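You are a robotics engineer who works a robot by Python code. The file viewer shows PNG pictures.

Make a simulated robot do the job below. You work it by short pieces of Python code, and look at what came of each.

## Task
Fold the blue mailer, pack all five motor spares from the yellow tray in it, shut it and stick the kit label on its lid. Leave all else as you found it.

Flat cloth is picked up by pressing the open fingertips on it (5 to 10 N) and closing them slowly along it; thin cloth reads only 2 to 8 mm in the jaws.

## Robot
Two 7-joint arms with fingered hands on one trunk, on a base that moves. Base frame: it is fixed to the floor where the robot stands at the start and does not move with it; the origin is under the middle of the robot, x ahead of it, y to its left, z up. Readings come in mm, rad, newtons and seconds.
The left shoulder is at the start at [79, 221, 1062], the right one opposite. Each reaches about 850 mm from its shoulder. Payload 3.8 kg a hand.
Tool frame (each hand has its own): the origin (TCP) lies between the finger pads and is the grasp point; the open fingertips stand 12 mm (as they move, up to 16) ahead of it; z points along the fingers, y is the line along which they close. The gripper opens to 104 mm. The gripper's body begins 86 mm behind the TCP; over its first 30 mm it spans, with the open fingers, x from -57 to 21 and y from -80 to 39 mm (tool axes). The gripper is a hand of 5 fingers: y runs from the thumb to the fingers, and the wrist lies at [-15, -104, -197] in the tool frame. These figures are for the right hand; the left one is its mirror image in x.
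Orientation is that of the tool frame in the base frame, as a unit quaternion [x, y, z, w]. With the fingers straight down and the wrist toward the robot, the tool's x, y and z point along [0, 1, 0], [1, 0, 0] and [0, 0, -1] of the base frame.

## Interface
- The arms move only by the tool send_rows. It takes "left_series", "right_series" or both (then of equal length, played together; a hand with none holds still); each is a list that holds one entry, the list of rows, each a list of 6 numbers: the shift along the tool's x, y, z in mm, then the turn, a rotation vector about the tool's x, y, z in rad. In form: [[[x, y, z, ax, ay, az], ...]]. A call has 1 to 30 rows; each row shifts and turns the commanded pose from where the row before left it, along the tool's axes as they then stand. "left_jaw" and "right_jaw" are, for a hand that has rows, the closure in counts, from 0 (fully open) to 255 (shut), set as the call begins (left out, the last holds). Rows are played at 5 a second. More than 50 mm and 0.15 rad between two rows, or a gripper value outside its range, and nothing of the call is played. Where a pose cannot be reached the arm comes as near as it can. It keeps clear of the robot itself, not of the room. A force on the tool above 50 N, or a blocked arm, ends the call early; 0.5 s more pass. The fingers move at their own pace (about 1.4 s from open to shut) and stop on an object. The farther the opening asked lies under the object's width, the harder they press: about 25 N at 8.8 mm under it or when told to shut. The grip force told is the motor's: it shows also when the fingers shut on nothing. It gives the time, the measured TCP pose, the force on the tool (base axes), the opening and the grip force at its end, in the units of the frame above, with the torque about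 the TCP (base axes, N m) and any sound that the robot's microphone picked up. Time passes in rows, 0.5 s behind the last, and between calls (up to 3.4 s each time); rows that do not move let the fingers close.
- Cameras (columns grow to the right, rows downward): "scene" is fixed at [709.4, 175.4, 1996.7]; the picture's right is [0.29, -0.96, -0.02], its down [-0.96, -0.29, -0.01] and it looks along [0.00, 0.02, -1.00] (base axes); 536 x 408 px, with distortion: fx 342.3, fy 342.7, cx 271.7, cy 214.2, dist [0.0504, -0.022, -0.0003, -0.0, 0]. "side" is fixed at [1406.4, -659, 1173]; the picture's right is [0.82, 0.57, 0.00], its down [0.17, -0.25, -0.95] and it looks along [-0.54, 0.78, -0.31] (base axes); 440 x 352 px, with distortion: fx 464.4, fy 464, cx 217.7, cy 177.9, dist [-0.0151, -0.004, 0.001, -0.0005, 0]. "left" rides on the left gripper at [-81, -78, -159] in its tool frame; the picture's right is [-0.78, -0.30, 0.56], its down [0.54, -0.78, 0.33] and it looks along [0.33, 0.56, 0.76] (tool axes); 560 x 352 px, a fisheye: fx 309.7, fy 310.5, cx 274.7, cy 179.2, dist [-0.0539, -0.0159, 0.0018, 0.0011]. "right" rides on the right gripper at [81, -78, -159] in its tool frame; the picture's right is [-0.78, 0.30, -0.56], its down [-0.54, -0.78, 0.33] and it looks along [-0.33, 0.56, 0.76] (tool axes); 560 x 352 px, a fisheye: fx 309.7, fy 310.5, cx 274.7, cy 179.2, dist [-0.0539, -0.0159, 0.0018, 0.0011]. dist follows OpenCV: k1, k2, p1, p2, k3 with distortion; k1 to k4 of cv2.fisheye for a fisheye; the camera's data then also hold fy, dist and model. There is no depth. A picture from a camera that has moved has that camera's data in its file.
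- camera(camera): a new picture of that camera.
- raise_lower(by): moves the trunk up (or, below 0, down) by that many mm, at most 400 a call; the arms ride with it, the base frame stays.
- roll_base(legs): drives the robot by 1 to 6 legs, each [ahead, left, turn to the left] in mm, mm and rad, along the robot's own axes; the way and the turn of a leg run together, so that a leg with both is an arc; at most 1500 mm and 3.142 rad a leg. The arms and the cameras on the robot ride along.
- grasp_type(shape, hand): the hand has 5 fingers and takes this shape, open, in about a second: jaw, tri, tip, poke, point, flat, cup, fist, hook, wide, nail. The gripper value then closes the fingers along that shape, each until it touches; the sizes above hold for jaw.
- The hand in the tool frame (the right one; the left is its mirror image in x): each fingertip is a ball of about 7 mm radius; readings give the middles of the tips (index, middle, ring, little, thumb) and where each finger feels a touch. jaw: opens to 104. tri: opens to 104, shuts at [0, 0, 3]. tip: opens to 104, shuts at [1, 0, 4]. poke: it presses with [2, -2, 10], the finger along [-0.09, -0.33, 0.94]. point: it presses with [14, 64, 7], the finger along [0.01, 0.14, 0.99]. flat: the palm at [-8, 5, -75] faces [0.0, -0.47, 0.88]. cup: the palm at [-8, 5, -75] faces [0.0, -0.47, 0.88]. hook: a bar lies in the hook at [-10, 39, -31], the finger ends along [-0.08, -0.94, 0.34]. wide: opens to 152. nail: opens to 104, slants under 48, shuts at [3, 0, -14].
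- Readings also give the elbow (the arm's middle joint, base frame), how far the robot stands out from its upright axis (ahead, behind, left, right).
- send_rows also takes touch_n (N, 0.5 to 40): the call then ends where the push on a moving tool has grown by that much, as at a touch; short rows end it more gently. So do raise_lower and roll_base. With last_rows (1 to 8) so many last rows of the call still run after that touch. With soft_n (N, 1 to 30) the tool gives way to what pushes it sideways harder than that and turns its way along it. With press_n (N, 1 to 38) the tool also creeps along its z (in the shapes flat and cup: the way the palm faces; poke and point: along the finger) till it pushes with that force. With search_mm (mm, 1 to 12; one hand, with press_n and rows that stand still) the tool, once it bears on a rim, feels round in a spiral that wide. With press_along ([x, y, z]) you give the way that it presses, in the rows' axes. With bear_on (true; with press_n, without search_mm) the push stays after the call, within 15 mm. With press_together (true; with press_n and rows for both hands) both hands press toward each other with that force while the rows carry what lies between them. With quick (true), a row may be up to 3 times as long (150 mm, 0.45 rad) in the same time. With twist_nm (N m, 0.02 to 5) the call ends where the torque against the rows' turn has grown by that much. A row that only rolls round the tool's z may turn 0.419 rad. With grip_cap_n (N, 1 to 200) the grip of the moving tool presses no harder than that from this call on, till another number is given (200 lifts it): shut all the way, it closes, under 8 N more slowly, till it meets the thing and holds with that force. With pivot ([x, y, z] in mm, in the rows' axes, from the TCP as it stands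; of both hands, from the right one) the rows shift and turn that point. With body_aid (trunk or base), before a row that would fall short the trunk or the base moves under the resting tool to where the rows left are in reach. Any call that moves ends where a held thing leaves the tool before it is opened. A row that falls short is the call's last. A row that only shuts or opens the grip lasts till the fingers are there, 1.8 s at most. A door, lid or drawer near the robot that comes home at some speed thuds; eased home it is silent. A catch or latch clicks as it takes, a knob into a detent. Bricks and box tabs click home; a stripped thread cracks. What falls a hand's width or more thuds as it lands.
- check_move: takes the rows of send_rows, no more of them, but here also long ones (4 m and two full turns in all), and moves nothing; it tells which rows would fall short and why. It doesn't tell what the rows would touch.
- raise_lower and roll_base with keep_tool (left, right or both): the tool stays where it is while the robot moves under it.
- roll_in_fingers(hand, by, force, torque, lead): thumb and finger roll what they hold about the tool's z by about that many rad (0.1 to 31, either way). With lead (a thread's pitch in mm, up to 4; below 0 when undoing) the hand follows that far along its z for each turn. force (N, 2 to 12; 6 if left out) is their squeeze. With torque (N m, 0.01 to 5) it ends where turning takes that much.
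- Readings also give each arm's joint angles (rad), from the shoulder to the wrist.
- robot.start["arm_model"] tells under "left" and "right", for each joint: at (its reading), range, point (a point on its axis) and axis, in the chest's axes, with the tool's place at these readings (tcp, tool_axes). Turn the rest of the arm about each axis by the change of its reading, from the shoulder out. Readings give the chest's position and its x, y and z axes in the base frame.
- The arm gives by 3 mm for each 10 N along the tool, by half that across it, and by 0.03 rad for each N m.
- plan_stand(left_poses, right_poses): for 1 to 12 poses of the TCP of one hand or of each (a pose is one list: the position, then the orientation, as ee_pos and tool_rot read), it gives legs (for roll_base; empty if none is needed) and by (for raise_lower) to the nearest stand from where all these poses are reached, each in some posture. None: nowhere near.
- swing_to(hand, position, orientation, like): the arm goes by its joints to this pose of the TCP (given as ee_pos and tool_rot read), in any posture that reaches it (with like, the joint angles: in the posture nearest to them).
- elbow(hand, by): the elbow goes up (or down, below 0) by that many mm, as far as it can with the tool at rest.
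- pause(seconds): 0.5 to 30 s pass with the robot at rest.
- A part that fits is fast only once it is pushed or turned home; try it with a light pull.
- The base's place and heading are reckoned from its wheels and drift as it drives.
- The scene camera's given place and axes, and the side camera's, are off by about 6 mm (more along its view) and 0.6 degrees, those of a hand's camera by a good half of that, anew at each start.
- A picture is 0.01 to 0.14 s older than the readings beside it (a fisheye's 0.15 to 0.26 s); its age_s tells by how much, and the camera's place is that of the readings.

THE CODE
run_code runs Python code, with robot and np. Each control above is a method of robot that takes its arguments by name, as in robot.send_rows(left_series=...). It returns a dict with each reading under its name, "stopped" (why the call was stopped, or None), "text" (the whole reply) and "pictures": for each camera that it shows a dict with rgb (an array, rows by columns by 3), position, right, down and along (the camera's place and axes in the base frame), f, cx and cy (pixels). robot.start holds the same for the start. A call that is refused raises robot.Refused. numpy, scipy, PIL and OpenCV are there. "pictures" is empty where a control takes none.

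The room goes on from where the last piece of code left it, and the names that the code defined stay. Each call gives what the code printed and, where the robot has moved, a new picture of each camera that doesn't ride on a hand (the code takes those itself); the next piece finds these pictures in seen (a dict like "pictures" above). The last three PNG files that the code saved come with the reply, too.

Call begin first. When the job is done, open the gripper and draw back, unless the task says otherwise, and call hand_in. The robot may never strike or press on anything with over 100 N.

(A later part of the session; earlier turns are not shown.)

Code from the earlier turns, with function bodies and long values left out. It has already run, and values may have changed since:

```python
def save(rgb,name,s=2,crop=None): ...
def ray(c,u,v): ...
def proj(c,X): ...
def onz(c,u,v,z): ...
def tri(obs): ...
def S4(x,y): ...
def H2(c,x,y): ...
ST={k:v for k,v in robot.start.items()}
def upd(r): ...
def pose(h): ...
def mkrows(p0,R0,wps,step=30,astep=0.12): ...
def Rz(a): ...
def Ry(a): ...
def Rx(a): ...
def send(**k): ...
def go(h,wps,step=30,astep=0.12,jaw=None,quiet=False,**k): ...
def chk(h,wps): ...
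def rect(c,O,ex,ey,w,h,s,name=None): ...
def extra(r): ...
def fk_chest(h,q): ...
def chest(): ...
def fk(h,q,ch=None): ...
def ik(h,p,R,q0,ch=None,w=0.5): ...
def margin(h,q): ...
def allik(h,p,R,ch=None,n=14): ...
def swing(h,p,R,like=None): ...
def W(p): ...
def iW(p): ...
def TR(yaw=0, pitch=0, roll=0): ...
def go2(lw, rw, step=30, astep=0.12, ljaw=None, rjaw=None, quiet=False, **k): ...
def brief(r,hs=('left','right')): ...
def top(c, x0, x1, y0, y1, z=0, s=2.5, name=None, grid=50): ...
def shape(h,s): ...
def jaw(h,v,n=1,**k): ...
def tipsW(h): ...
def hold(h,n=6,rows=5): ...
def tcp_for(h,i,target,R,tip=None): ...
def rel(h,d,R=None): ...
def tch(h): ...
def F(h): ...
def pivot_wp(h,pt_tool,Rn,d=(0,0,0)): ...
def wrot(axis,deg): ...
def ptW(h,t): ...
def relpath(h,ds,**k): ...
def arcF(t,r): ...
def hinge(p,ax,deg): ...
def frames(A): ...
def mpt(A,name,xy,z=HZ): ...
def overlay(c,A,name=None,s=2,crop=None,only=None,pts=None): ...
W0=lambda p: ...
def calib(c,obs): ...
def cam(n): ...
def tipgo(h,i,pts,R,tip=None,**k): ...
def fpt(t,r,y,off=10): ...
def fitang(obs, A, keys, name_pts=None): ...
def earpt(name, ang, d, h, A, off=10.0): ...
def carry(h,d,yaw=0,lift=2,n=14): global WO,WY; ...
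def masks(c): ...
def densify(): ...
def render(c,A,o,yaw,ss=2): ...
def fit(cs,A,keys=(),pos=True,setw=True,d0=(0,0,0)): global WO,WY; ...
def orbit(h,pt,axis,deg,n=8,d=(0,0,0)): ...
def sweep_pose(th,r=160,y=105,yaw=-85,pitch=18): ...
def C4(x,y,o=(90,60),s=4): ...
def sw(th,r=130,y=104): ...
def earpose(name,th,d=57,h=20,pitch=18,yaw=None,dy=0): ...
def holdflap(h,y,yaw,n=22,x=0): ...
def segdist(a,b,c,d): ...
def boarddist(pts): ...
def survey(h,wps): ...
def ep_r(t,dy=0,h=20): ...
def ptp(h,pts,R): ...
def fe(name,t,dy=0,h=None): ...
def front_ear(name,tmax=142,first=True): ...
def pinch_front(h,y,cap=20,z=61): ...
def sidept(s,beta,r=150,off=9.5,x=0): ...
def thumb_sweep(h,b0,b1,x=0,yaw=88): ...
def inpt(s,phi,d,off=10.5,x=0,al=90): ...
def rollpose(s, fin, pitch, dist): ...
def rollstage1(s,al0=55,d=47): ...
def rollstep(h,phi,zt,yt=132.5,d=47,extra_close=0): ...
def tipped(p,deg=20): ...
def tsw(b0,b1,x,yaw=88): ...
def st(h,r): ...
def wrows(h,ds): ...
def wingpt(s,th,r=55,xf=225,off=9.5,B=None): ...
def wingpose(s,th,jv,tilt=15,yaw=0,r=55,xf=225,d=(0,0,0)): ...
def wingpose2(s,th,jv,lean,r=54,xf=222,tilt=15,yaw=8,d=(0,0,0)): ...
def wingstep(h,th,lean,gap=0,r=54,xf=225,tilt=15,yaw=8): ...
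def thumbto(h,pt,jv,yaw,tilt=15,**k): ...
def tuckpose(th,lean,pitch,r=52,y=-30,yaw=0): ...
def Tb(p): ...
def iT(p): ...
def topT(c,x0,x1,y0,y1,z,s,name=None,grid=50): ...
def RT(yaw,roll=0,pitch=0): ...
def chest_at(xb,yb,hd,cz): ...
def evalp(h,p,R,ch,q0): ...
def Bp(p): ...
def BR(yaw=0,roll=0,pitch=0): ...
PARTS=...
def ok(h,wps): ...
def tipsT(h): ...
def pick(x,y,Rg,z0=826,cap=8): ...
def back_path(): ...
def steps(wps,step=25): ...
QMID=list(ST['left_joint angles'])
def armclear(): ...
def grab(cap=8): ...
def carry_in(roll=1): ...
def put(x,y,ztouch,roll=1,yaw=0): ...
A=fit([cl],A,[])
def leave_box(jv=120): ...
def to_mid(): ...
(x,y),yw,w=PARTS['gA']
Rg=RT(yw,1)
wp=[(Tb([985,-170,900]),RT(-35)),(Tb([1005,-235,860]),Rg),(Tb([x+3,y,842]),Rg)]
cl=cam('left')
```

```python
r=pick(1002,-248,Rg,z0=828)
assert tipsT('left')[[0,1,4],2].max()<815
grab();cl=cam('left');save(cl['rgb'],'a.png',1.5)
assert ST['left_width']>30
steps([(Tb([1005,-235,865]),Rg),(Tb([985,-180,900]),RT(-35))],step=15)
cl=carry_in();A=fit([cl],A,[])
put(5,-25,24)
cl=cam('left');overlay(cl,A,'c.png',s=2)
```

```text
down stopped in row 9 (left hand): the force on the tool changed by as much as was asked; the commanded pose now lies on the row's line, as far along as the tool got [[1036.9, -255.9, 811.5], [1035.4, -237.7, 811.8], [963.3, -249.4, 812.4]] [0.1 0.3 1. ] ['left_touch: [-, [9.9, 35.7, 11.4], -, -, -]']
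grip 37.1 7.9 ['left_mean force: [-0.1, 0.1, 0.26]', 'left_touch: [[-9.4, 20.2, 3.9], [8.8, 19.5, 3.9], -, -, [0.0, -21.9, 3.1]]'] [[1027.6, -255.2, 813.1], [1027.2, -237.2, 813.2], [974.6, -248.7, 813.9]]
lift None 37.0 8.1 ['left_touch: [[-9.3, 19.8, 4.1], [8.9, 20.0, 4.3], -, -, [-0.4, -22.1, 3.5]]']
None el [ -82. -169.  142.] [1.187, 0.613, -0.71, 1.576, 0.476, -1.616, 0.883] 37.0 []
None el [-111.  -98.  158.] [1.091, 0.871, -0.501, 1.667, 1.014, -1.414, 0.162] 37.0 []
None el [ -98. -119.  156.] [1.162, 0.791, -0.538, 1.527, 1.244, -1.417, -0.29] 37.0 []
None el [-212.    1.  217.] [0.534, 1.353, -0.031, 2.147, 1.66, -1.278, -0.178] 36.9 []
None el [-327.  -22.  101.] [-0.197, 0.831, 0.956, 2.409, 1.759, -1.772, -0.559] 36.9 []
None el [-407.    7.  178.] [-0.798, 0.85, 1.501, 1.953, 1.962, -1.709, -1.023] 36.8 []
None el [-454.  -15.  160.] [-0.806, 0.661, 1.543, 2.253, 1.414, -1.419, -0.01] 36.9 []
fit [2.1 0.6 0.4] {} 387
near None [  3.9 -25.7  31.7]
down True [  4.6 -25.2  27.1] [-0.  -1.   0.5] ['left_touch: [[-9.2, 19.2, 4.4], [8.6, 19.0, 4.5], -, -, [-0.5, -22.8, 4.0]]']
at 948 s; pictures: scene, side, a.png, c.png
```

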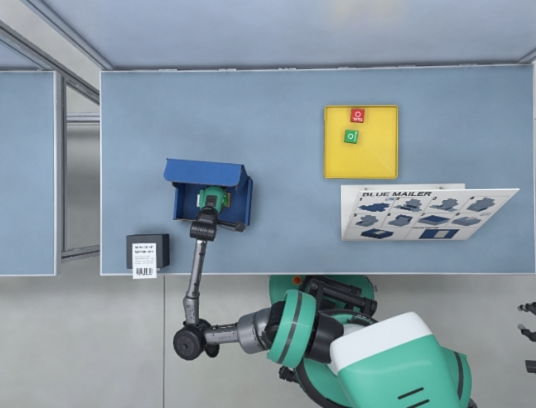

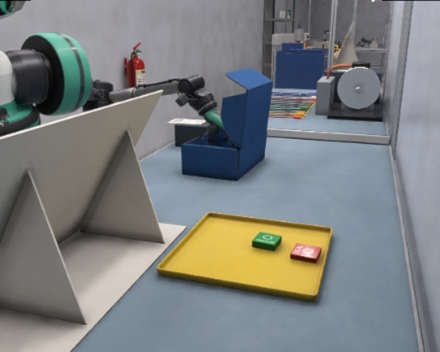

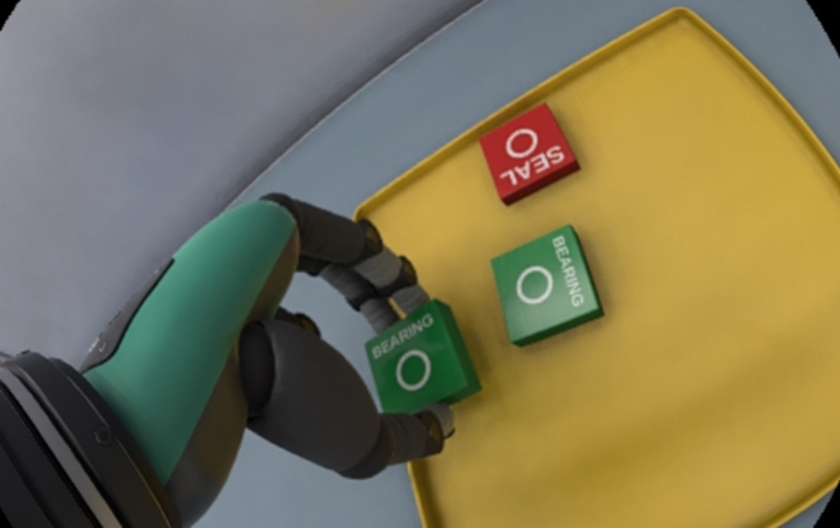

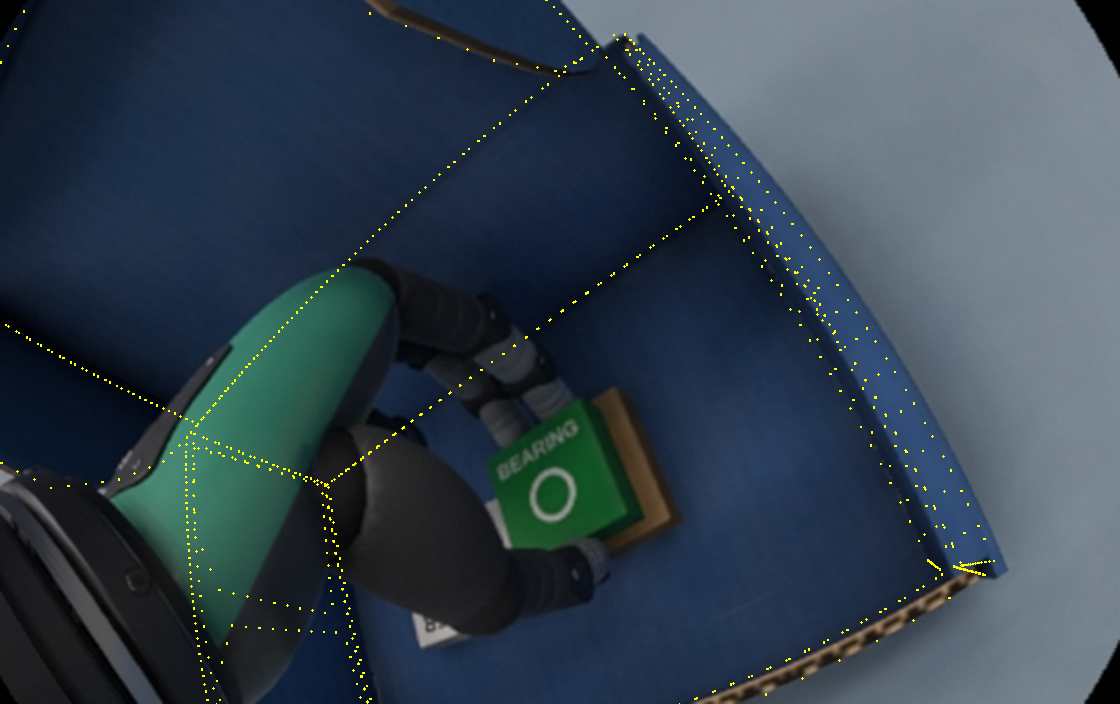

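```python
cl=leave_box(128);top(cl,-80,80,-120,120,26,4,'b.png',grid=20)
to_mid()
(x,y),yw,w=PARTS['gB'];Rg=RT(yw,1)
wp=[(Tb([985,-200,900]),RT(-65)),(Tb([1010,-280,860]),Rg),(Tb([x+2,y-1,842]),Rg)]
print(ok('left',wp),[np.round(evalp('left',p,R,chest(),[1.2,0.8,-0.5,1.5,1.2,-1.4,0])[2:4]) for p,R in wp])
jaw('left',112,1);steps(wp);print(armclear())
cl=cam('left');topT(cl,970,1130,-390,-230,816,5.5,'a.png',grid=20);print(tipsT('left')[[0,1,4]].round(1).tolist())
```

```text
out None [ 0.1  0.1 -1. ]
None el [-402.    7.  167.] [-0.719, 0.859, 1.473, 1.95, 1.93, -1.754, -0.991] 51.9 []
None el [-359.   21.  183.] [-0.702, 1.026, 1.297, 2.389, 1.944, -1.47, -0.613] 51.9 []
None el [-228.   11.  283.] [-0.037, 1.609, 0.469, 2.129, 1.843, -1.084, -0.229] 51.9 []
swing dev 15
t=963.2 stop=None
 left W=[  49.3 -310.   134.4] F=[-0.  -0.2 -0.2] w=51.9 g=0.2
[0.6, 1.335, -0.047, 2.135, 1.656, -1.325, -0.166]
True [array([216., 122.]), array([170., 155.]), array([150., 158.])]
None el [ -92. -118.  164.] [1.216, 0.787, -0.531, 1.431, 1.318, -1.464, -0.445] 57.4 []
None el [ -51. -225.  189.] [1.452, 0.433, -0.651, 0.82, 1.382, -1.557, -1.141] 57.4 []
None el [ -48. -246.  193.] [1.473, 0.358, -0.668, 0.705, 1.361, -1.517, -1.192] 57.4 []
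(154, 188)
[[1000.7, -337.7, 835.8], [1018.3, -339.2, 837.3], [1018.0, -265.9, 836.5]]
at 968 s; pictures: scene, side, b.png, a.png
```

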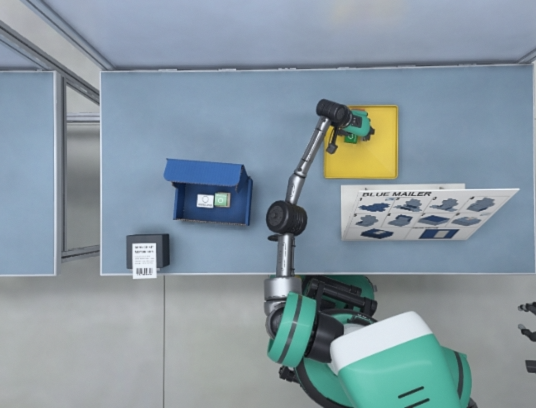

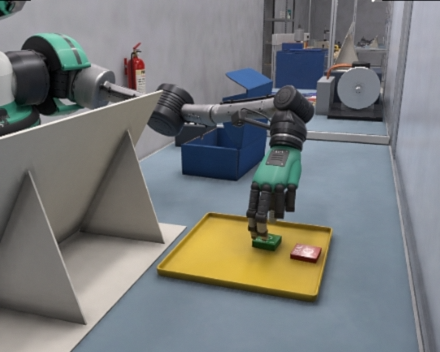

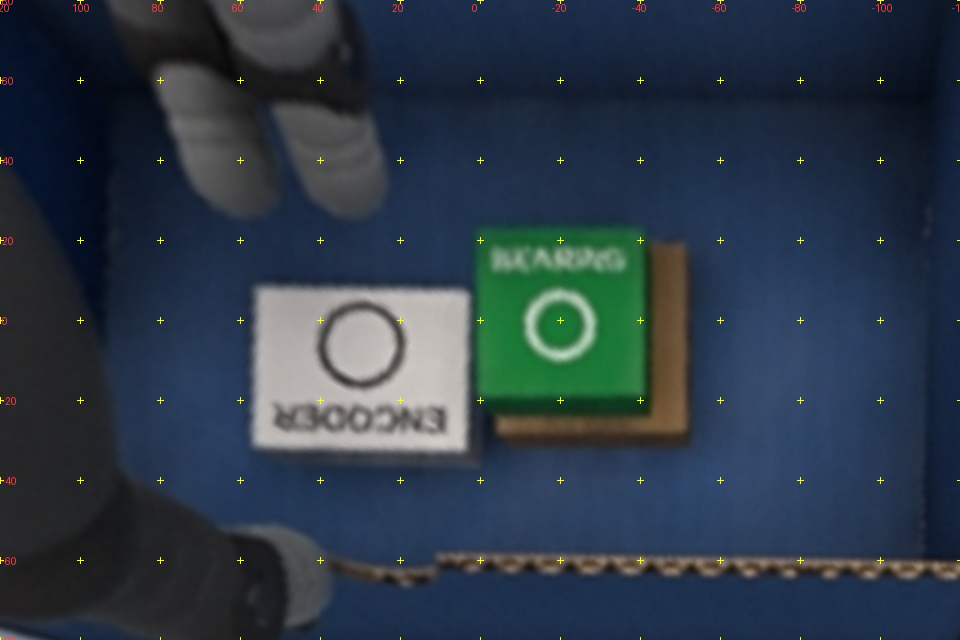

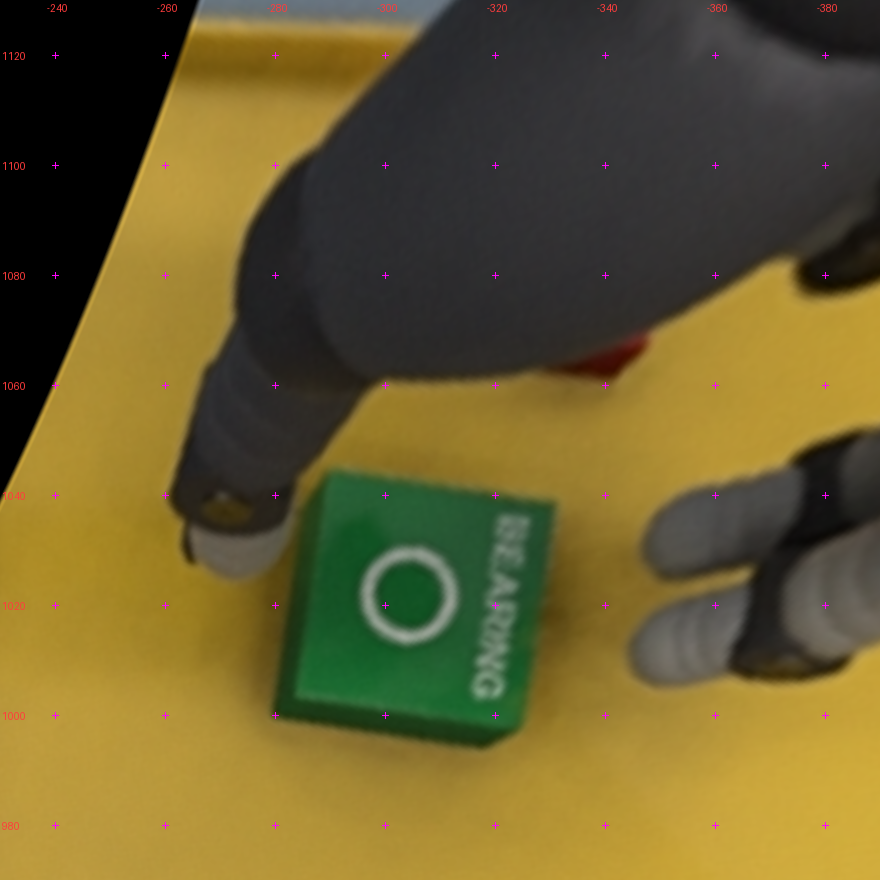

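```python
r=pick(1017.5,-306,Rg,z0=828)
assert tipsT('left')[[0,1,4],2].max()<815
grab();cl=cam('left');save(cl['rgb'],'a.png',1.5)
assert ST['left_width']>30
steps([(Tb([1010,-280,865]),Rg)],step=15)
cl=carry_in();A=fit([cl],A,[]);top(cl,-80,80,-120,120,17,4,'b.png',grid=20)
put(1,31,28)
cl=cam('left');overlay(cl,A,'c.png',s=2)
```

```text
down stopped in row 8 (left hand): the force on the tool changed by as much as was asked; the commanded pose now lies on the row's line, as far along as the tool got [[1006.2, -342.0, 810.9], [1023.8, -343.3, 812.5], [1022.7, -270.0, 812.4]] [0.6 0.5 1.3] ['left_touch: [[-13.2, 38.1, 12.1], [5.9, 36.2, 11.8], -, -, -]']
grip 37.1 7.8 ['left_mean force: [0.14, -0.02, 0.27]', 'left_touch: [[-8.0, 18.8, 4.3], [9.0, 20.8, 4.1], -, -, [-0.9, -22.3, 3.9]]'] [[1008.5, -330.3, 812.4], [1024.2, -333.5, 813.9], [1021.8, -279.8, 814.8]]
lift None 37.1 8.1 ['left_touch: [[-8.3, 19.3, 4.5], [8.6, 19.7, 4.4], -, -, [0.1, -22.2, 2.8]]']
None el [ -50. -230.  193.] [1.461, 0.424, -0.635, 0.813, 1.363, -1.576, -1.14] 37.1 []
None el [-103. -115.  154.] [1.164, 0.796, -0.513, 1.552, 1.241, -1.442, -0.284] 37.1 []
None el [-210.   -1.  198.] [0.539, 1.299, -0.002, 2.135, 1.625, -1.33, -0.182] 37.1 []
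None el [-318.  -18.   97.] [-0.155, 0.848, 0.949, 2.389, 1.773, -1.787, -0.538] 37.1 []
None el [-406.    7.  173.] [-0.744, 0.853, 1.482, 1.946, 1.936, -1.735, -1.004] 37.3 []
None el [-459.  -15.  166.] [-0.853, 0.668, 1.58, 2.26, 1.436, -1.395, 0.009] 37.2 []
fit [-2.8 -1.8 -0.5] {} 330
near None [ 2.  29.9 35.9]
down True [ 1.6 31.5 27.2] [0.3 0.6 0. ] ['left_touch: [[-8.1, 19.4, 3.4], [8.4, 20.2, 3.9], -, -, [0.6, -21.9, 2.4]]']
at 996 s; pictures: scene, side, a.png, b.png, c.png
```

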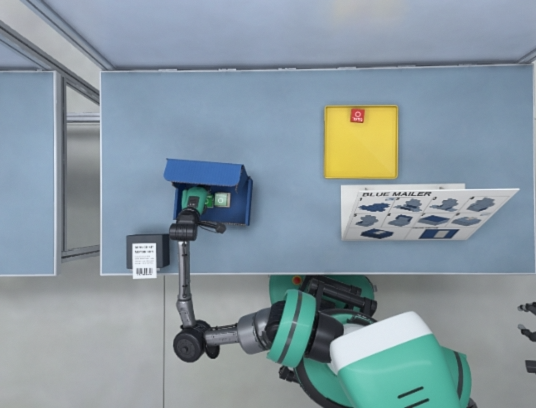

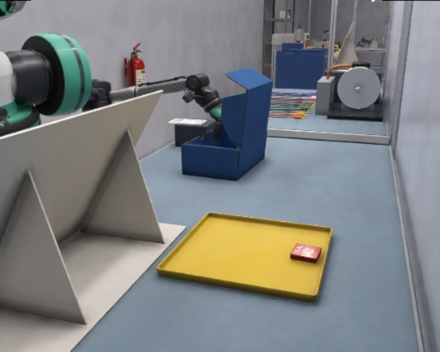

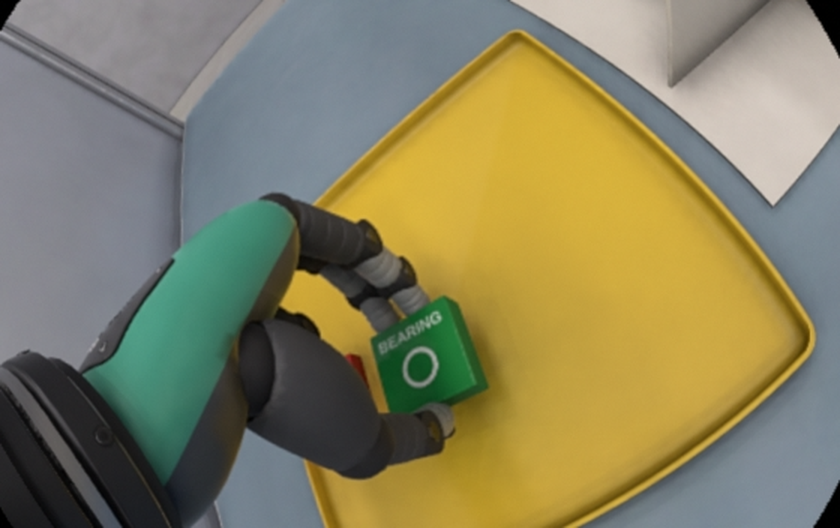

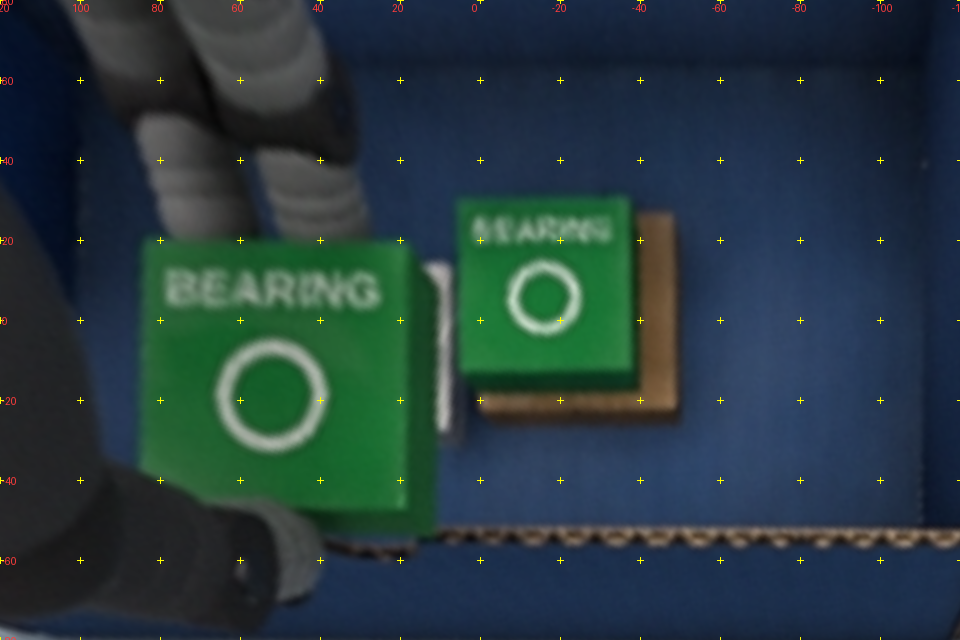

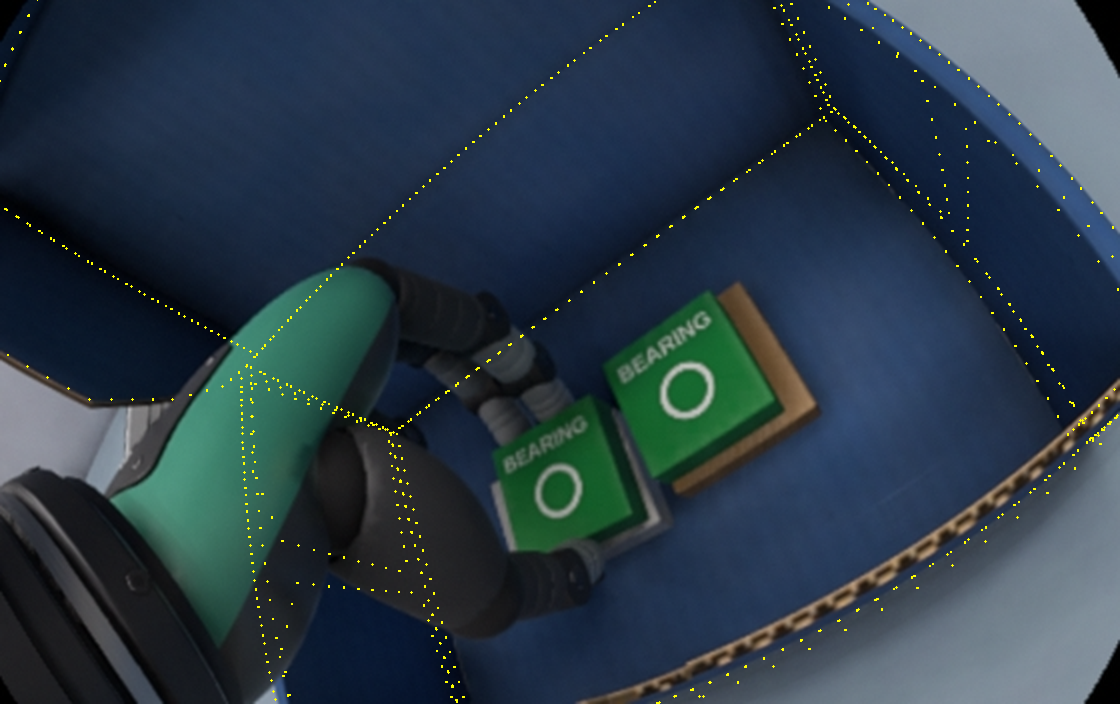

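```python
cl=leave_box(130);top(cl,-80,80,-120,120,28,4,'b.png',grid=20)
to_mid()
steps([(Tb([985,-200,900]),RT(-65))])
cl=cam('left');topT(cl,1020,1140,-390,-270,815,6,'a.png',grid=20)
for rl in(10,14,18,22,26):
    Rg=RT(-96,rl)
    print(rl,ok('left',[(Tb([1040,-280,865]),RT(-90,rl)),(Tb([1085,-326,842]),Rg),(Tb([1085,-326,810]),Rg)]),np.round(evalp('left',Tb([1085,-326,815]),Rg,chest(),[1.4,0.4,-0.6,0.8,1.3,-1.4,-1])[1:4]))
```

```text
out None [ 0.2 -0.4  1. ]
None el [-401.    5.  165.] [-0.709, 0.85, 1.471, 1.96, 1.92, -1.763, -0.99] 50.6 []
None el [-365.   19.  184.] [-0.744, 1.009, 1.342, 2.409, 1.967, -1.457, -0.627] 50.6 []
None el [-222.   13.  284.] [-0.035, 1.62, 0.464, 2.143, 1.85, -1.08, -0.229] 50.6 []
swing dev 15
t=1010.2 stop=None
 left W=[  50.8 -310.4  134. ] F=[ 0.   0.  -0.2] w=50.6 g=0.0
[0.555, 1.332, -0.005, 2.154, 1.655, -1.319, -0.166]
None el [ -94. -119.  161.] [1.204, 0.792, -0.527, 1.438, 1.323, -1.457, -0.445] 50.6 []
10 False [ 21. 109. 213.]
14 False [ 10. 109. 209.]
18 True [  0. 115. 205.]
22 True [  0. 141. 202.]
26 True [  0. 152. 200.]
at 1012 s; pictures: scene, side, b.png, a.png
```

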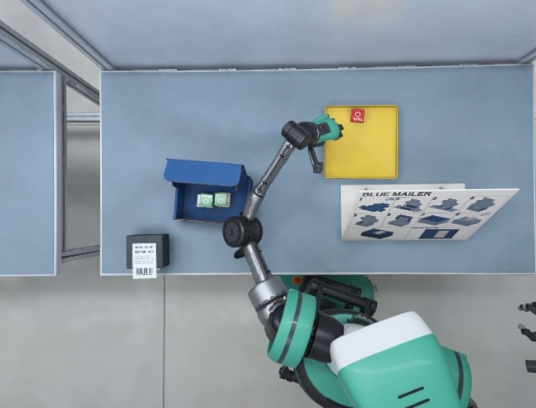

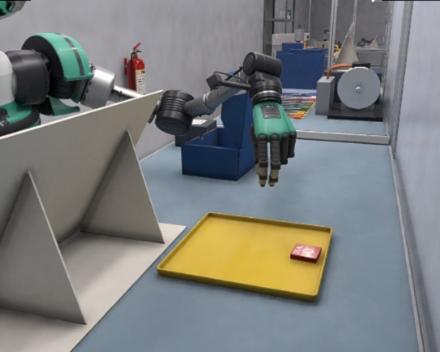

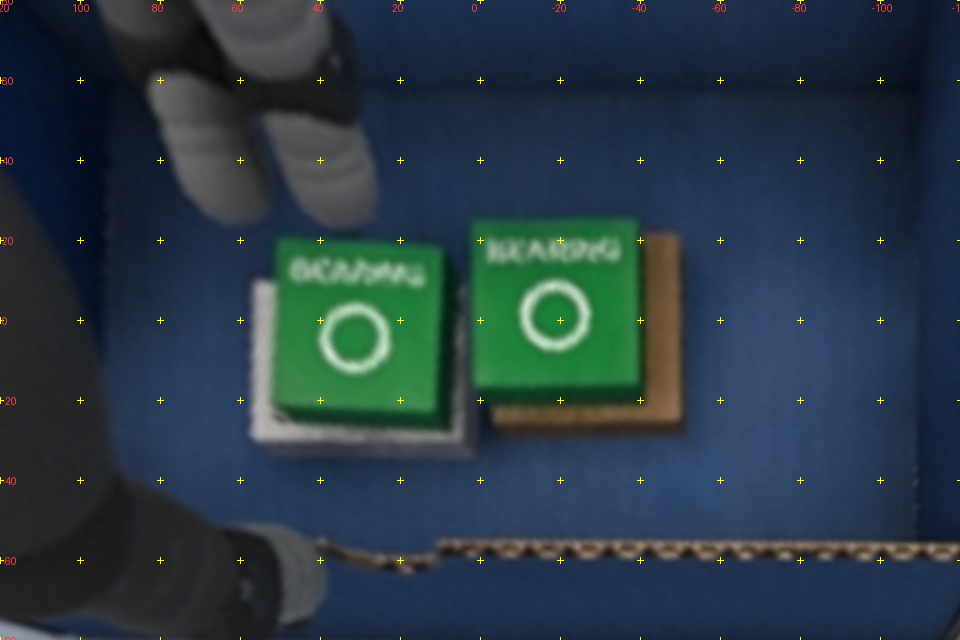

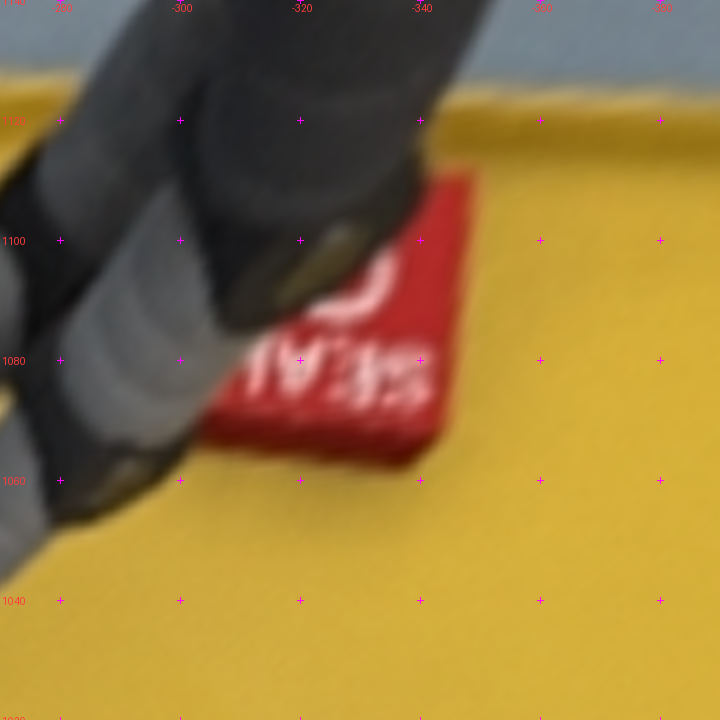

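```python
shape('left','tip');jaw('left',108,4);print(ST['left_fingertips'],ST['left_width'])
Rg=RT(-96,22)
steps([(Tb([1040,-280,868]),RT(-90,22)),(Tb([1085,-326,842]),Rg)],step=18);print(armclear())
cl=cam('left');topT(cl,1020,1140,-390,-270,815,6,'a.png',grid=20);print(tipsT('left').round(1).tolist());save(cl['rgb'],'c.png',2)
```

```text
[[-0.4, 35.7, 3.7], [8.9, -2.8, -47.1], [24.8, -7.5, -55.7], [36.0, -8.0, -62.3], [0.3, -37.6, 2.3]] 58.8
None el [ -65. -177.  158.] [1.283, 0.585, -0.649, 1.232, 1.225, -1.262, -1.03] 58.9 []
None el [ -42. -262.  197.] [1.485, 0.307, -0.668, 0.639, 1.262, -1.199, -1.401] 58.9 []
(140, 174)
[[1082.6, -364.1, 836.8], [1076.5, -324.4, 887.1], [1088.5, -320.8, 901.0], [1096.5, -321.0, 911.2], [1090.3, -291.2, 837.8]]
at 1017 s; pictures: scene, side, a.png, c.png
```

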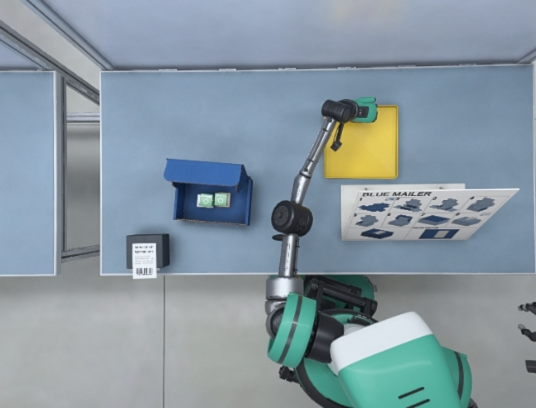

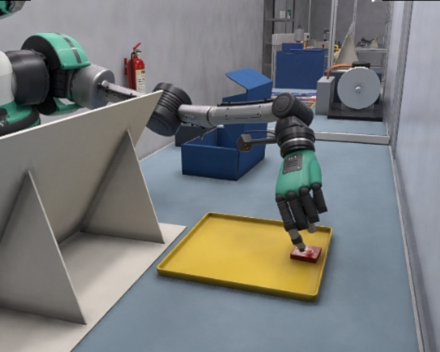

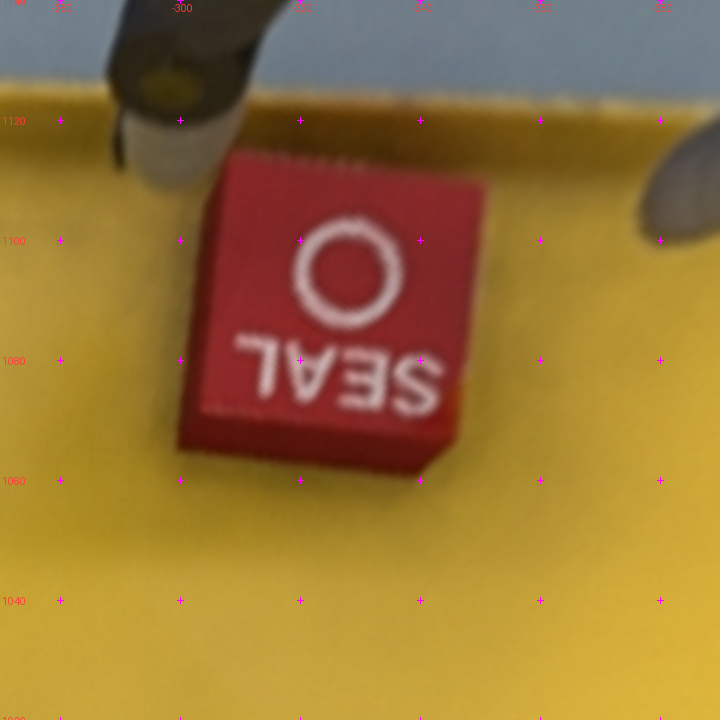

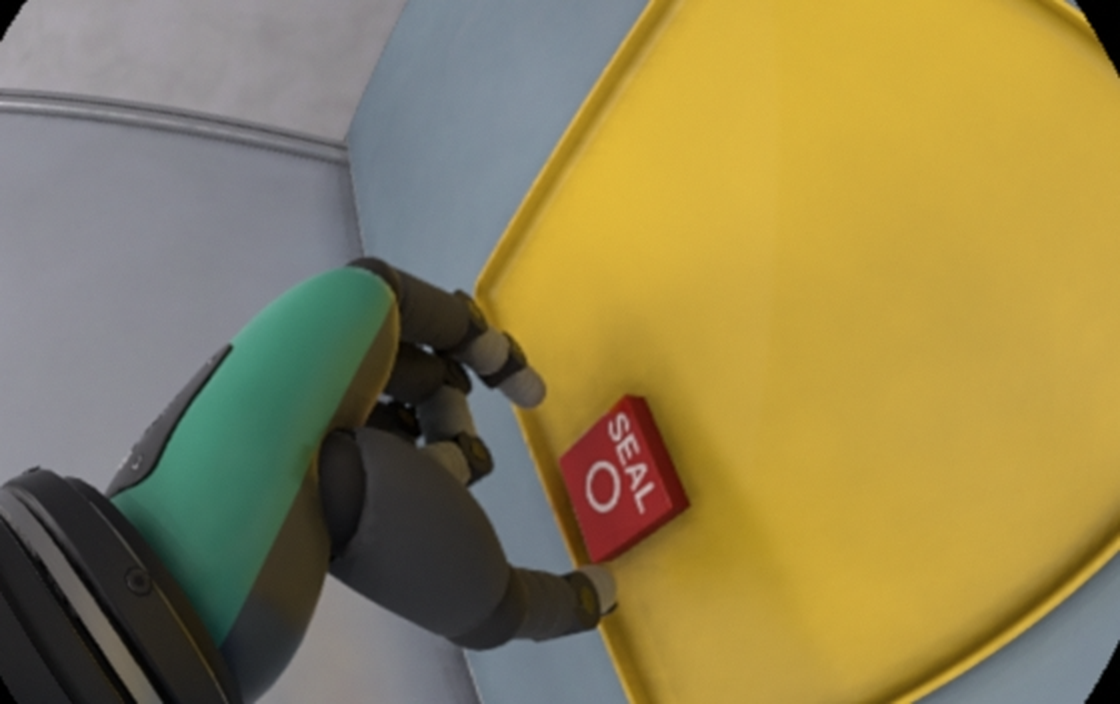

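```python
r=pick(1085.5,-326,Rg,z0=828);print(armclear())
assert tipsT('left')[[0,4],2].max()<815
cl=cam('left');save(cl['rgb'],'a.png',1.5)
grab(9);cl=cam('left');save(cl['rgb'],'c.png',2);save(cam('side')['rgb'],'b.png',5,(230,170,370,300))
```

```text
down stopped in row 10 (left hand): the force on the tool changed by as much as was asked; the commanded pose now lies on the row's line, as far along as the tool got [[1081.7, -361.6, 811.9], [1075.3, -321.0, 863.1], [1089.3, -287.5, 814.1]] [-0.2 -0.3  0.6] ['left_touch: [[-3.4, 40.0, 12.7], -, -, -, -]']
(143, 173)
grip 38.2 4.0 ['left_mean force: [0.07, -0.11, 0.94]', 'left_touch: [[-0.2, 22.6, 4.9], -, -, -, [0.2, -22.6, 3.5]]'] [[1083.1, -349.9, 813.1], [1074.9, -320.1, 867.7], [1088.7, -297.3, 812.6]]
lift None 38.5 4.1 ['left_touch: [[0.2, 20.5, 3.8], -, -, -, [0.2, -23.4, 2.9]]']
at 1024 s; pictures: scene, side, a.png, c.png, b.png
```

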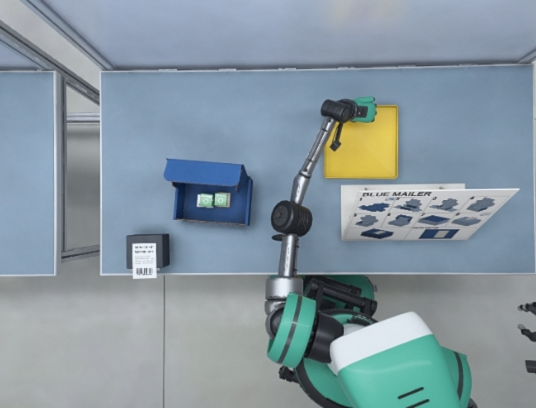

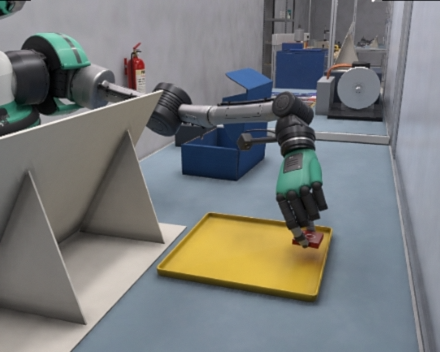

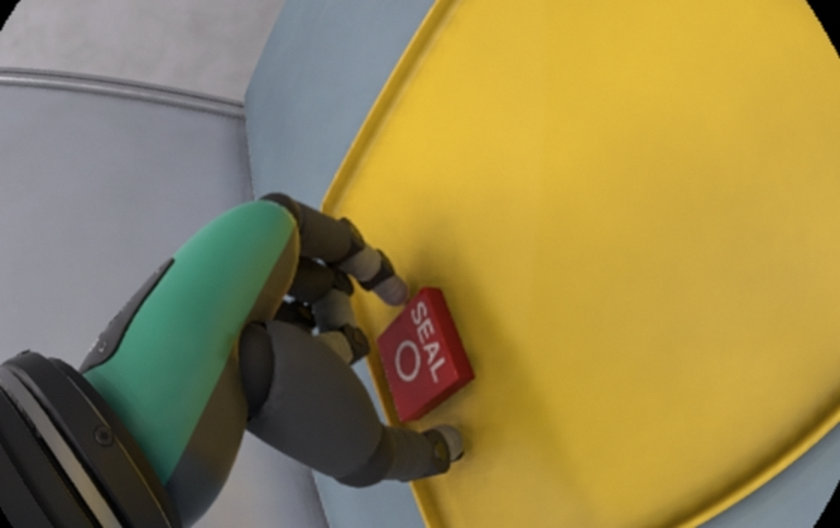

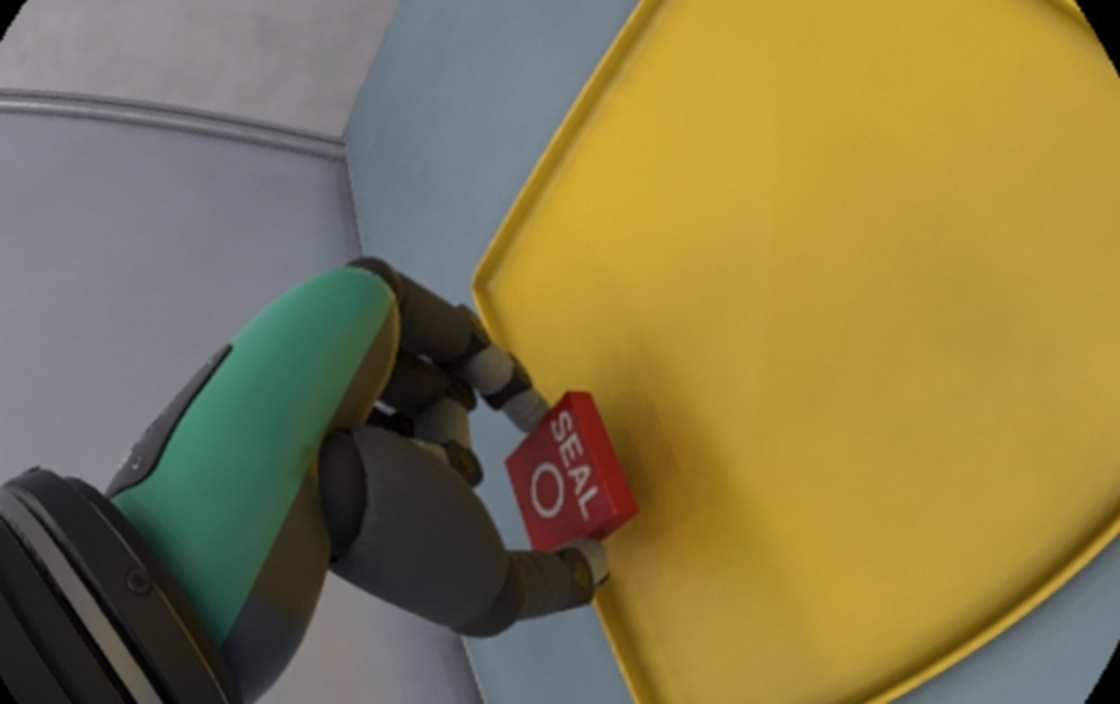

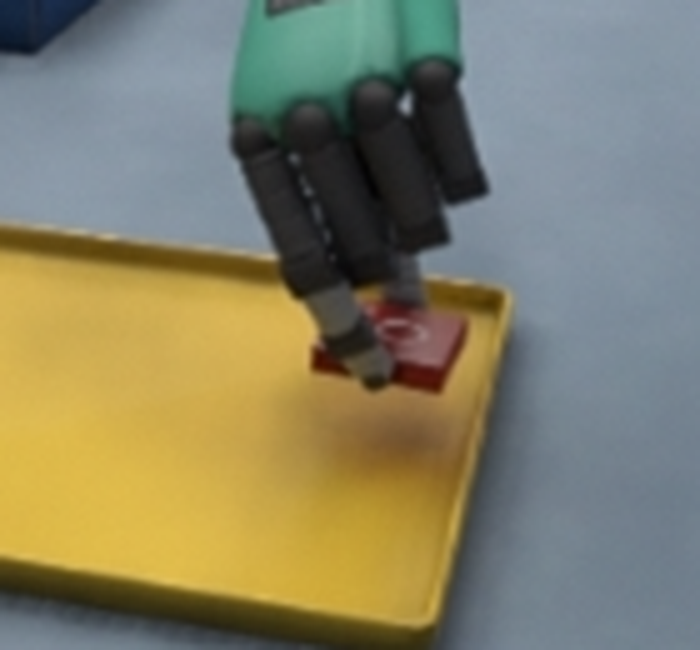

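```python
steps([(Tb([1040,-280,868]),RT(-90,22))],step=12)
assert ST['left_width']>30
steps([(Tb([975,-215,900]),RT(-65,10)),(W([50,-310,125]),TR(-60,0,3)),(W([-75,-220,117]),TR(-72))],step=15)
ez=iW(ST['left_elbow'])[2]
if ez<170: upd(robot.elbow(hand='left',by=float(190-ez)))
steps([(W([-78,-30,117]),TR(-62)),(W([-60,10,115]),TR(0,0,5))],step=15)
cl=cam('left');save(cl['rgb'],'a.png',1.5)
Rp=TR(0,0,22)
print(ok('left',[(W([-20,25,112]),Rp),(W([-4,29,105]),Rp),(W([0,29,35]),Rp)]))
steps([(W([-20,28,112]),Rp)],step=12)
cl=cam('left');overlay(cl,A,'c.png',s=2)
```

```text
None el [ -70. -177.  154.] [1.271, 0.572, -0.614, 1.223, 1.211, -1.271, -1.049] 38.5 []
None el [-101. -110.  154.] [1.136, 0.817, -0.532, 1.649, 1.157, -1.407, -0.36] 36.8 []
None el [-208.    4.  203.] [0.466, 1.33, 0.056, 2.187, 1.602, -1.292, -0.173] 37.3 []
None el [-326.  -19.  100.] [-0.201, 0.855, 0.983, 2.414, 1.792, -1.763, -0.538] 38.2 []
None el [-405.    9.  178.] [-0.778, 0.859, 1.501, 1.955, 1.957, -1.724, -1.004] 36.1 []
None el [-457.  -16.  159.] [-0.812, 0.653, 1.573, 2.272, 1.374, -1.428, -0.035] 35.9 []
True
None el [-424.   -0.  168.] [-0.806, 0.785, 1.435, 2.3, 1.021, -1.389, 0.009] 35.9 []
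at 1041 s; pictures: scene, side, a.png, c.png
```

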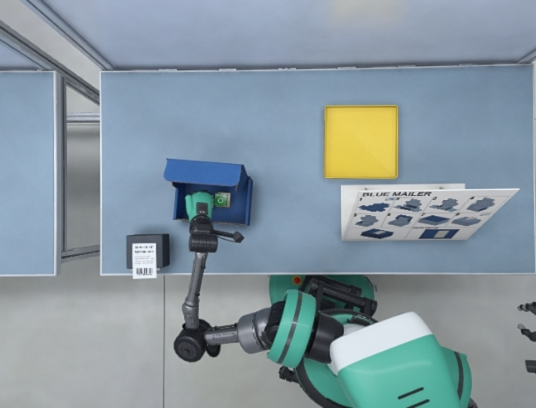

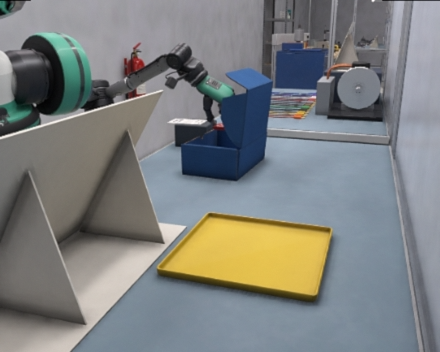

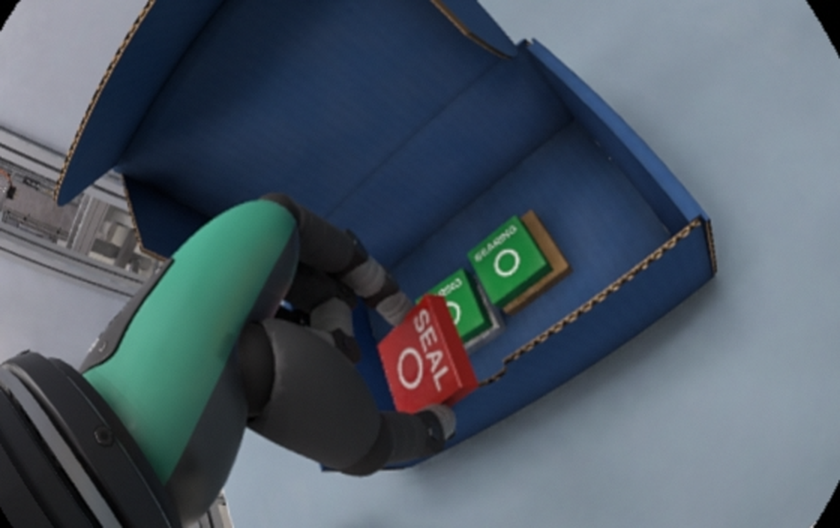

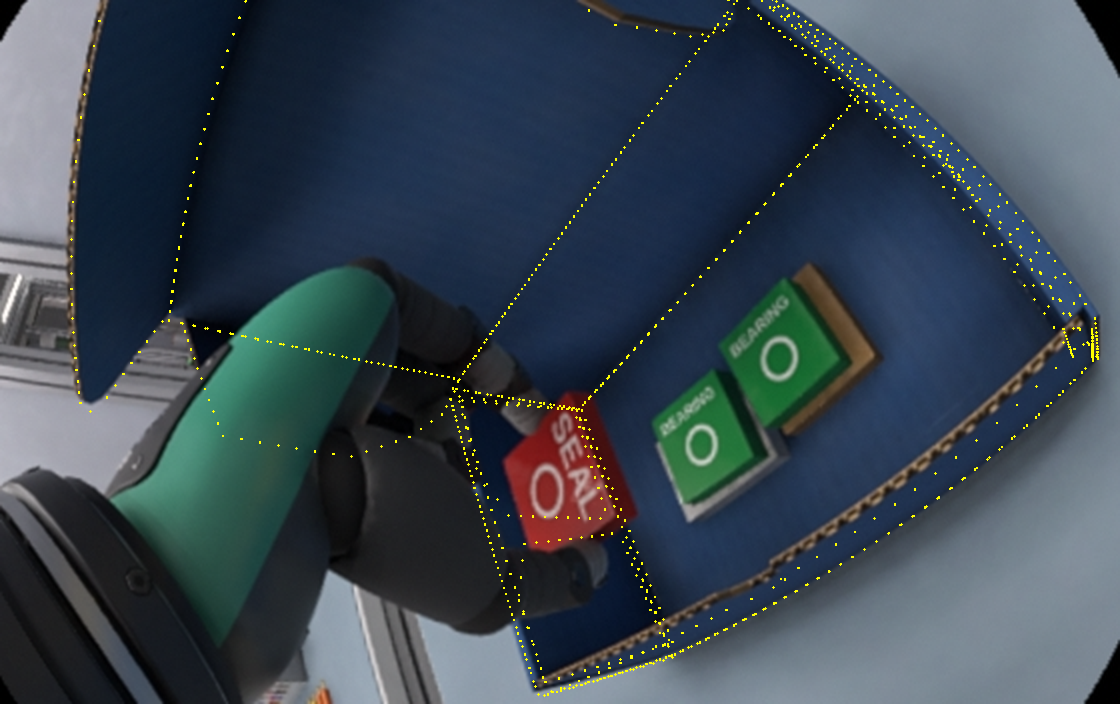

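```python
put(0,27,42,roll=22)
cl=cam('left');save(cl['rgb'],'a.png',1.5)
cl=leave_box(122);top(cl,-80,80,-120,120,30,4,'b.png',grid=20);overlay(cl,A,'c.png',s=2)
```

```text
near None [ 0.3 28.5 50.4]
down True [ 0.3 27.3 39.3] [-0.3 -0.   0.8] ['left_touch: [[-0.1, 20.4, 3.2], -, -, -, [0.3, -23.2, 3.0]]']
out None [-0.4  0.2 -0.4]
at 1052 s; pictures: scene, side, a.png, b.png, c.png
```

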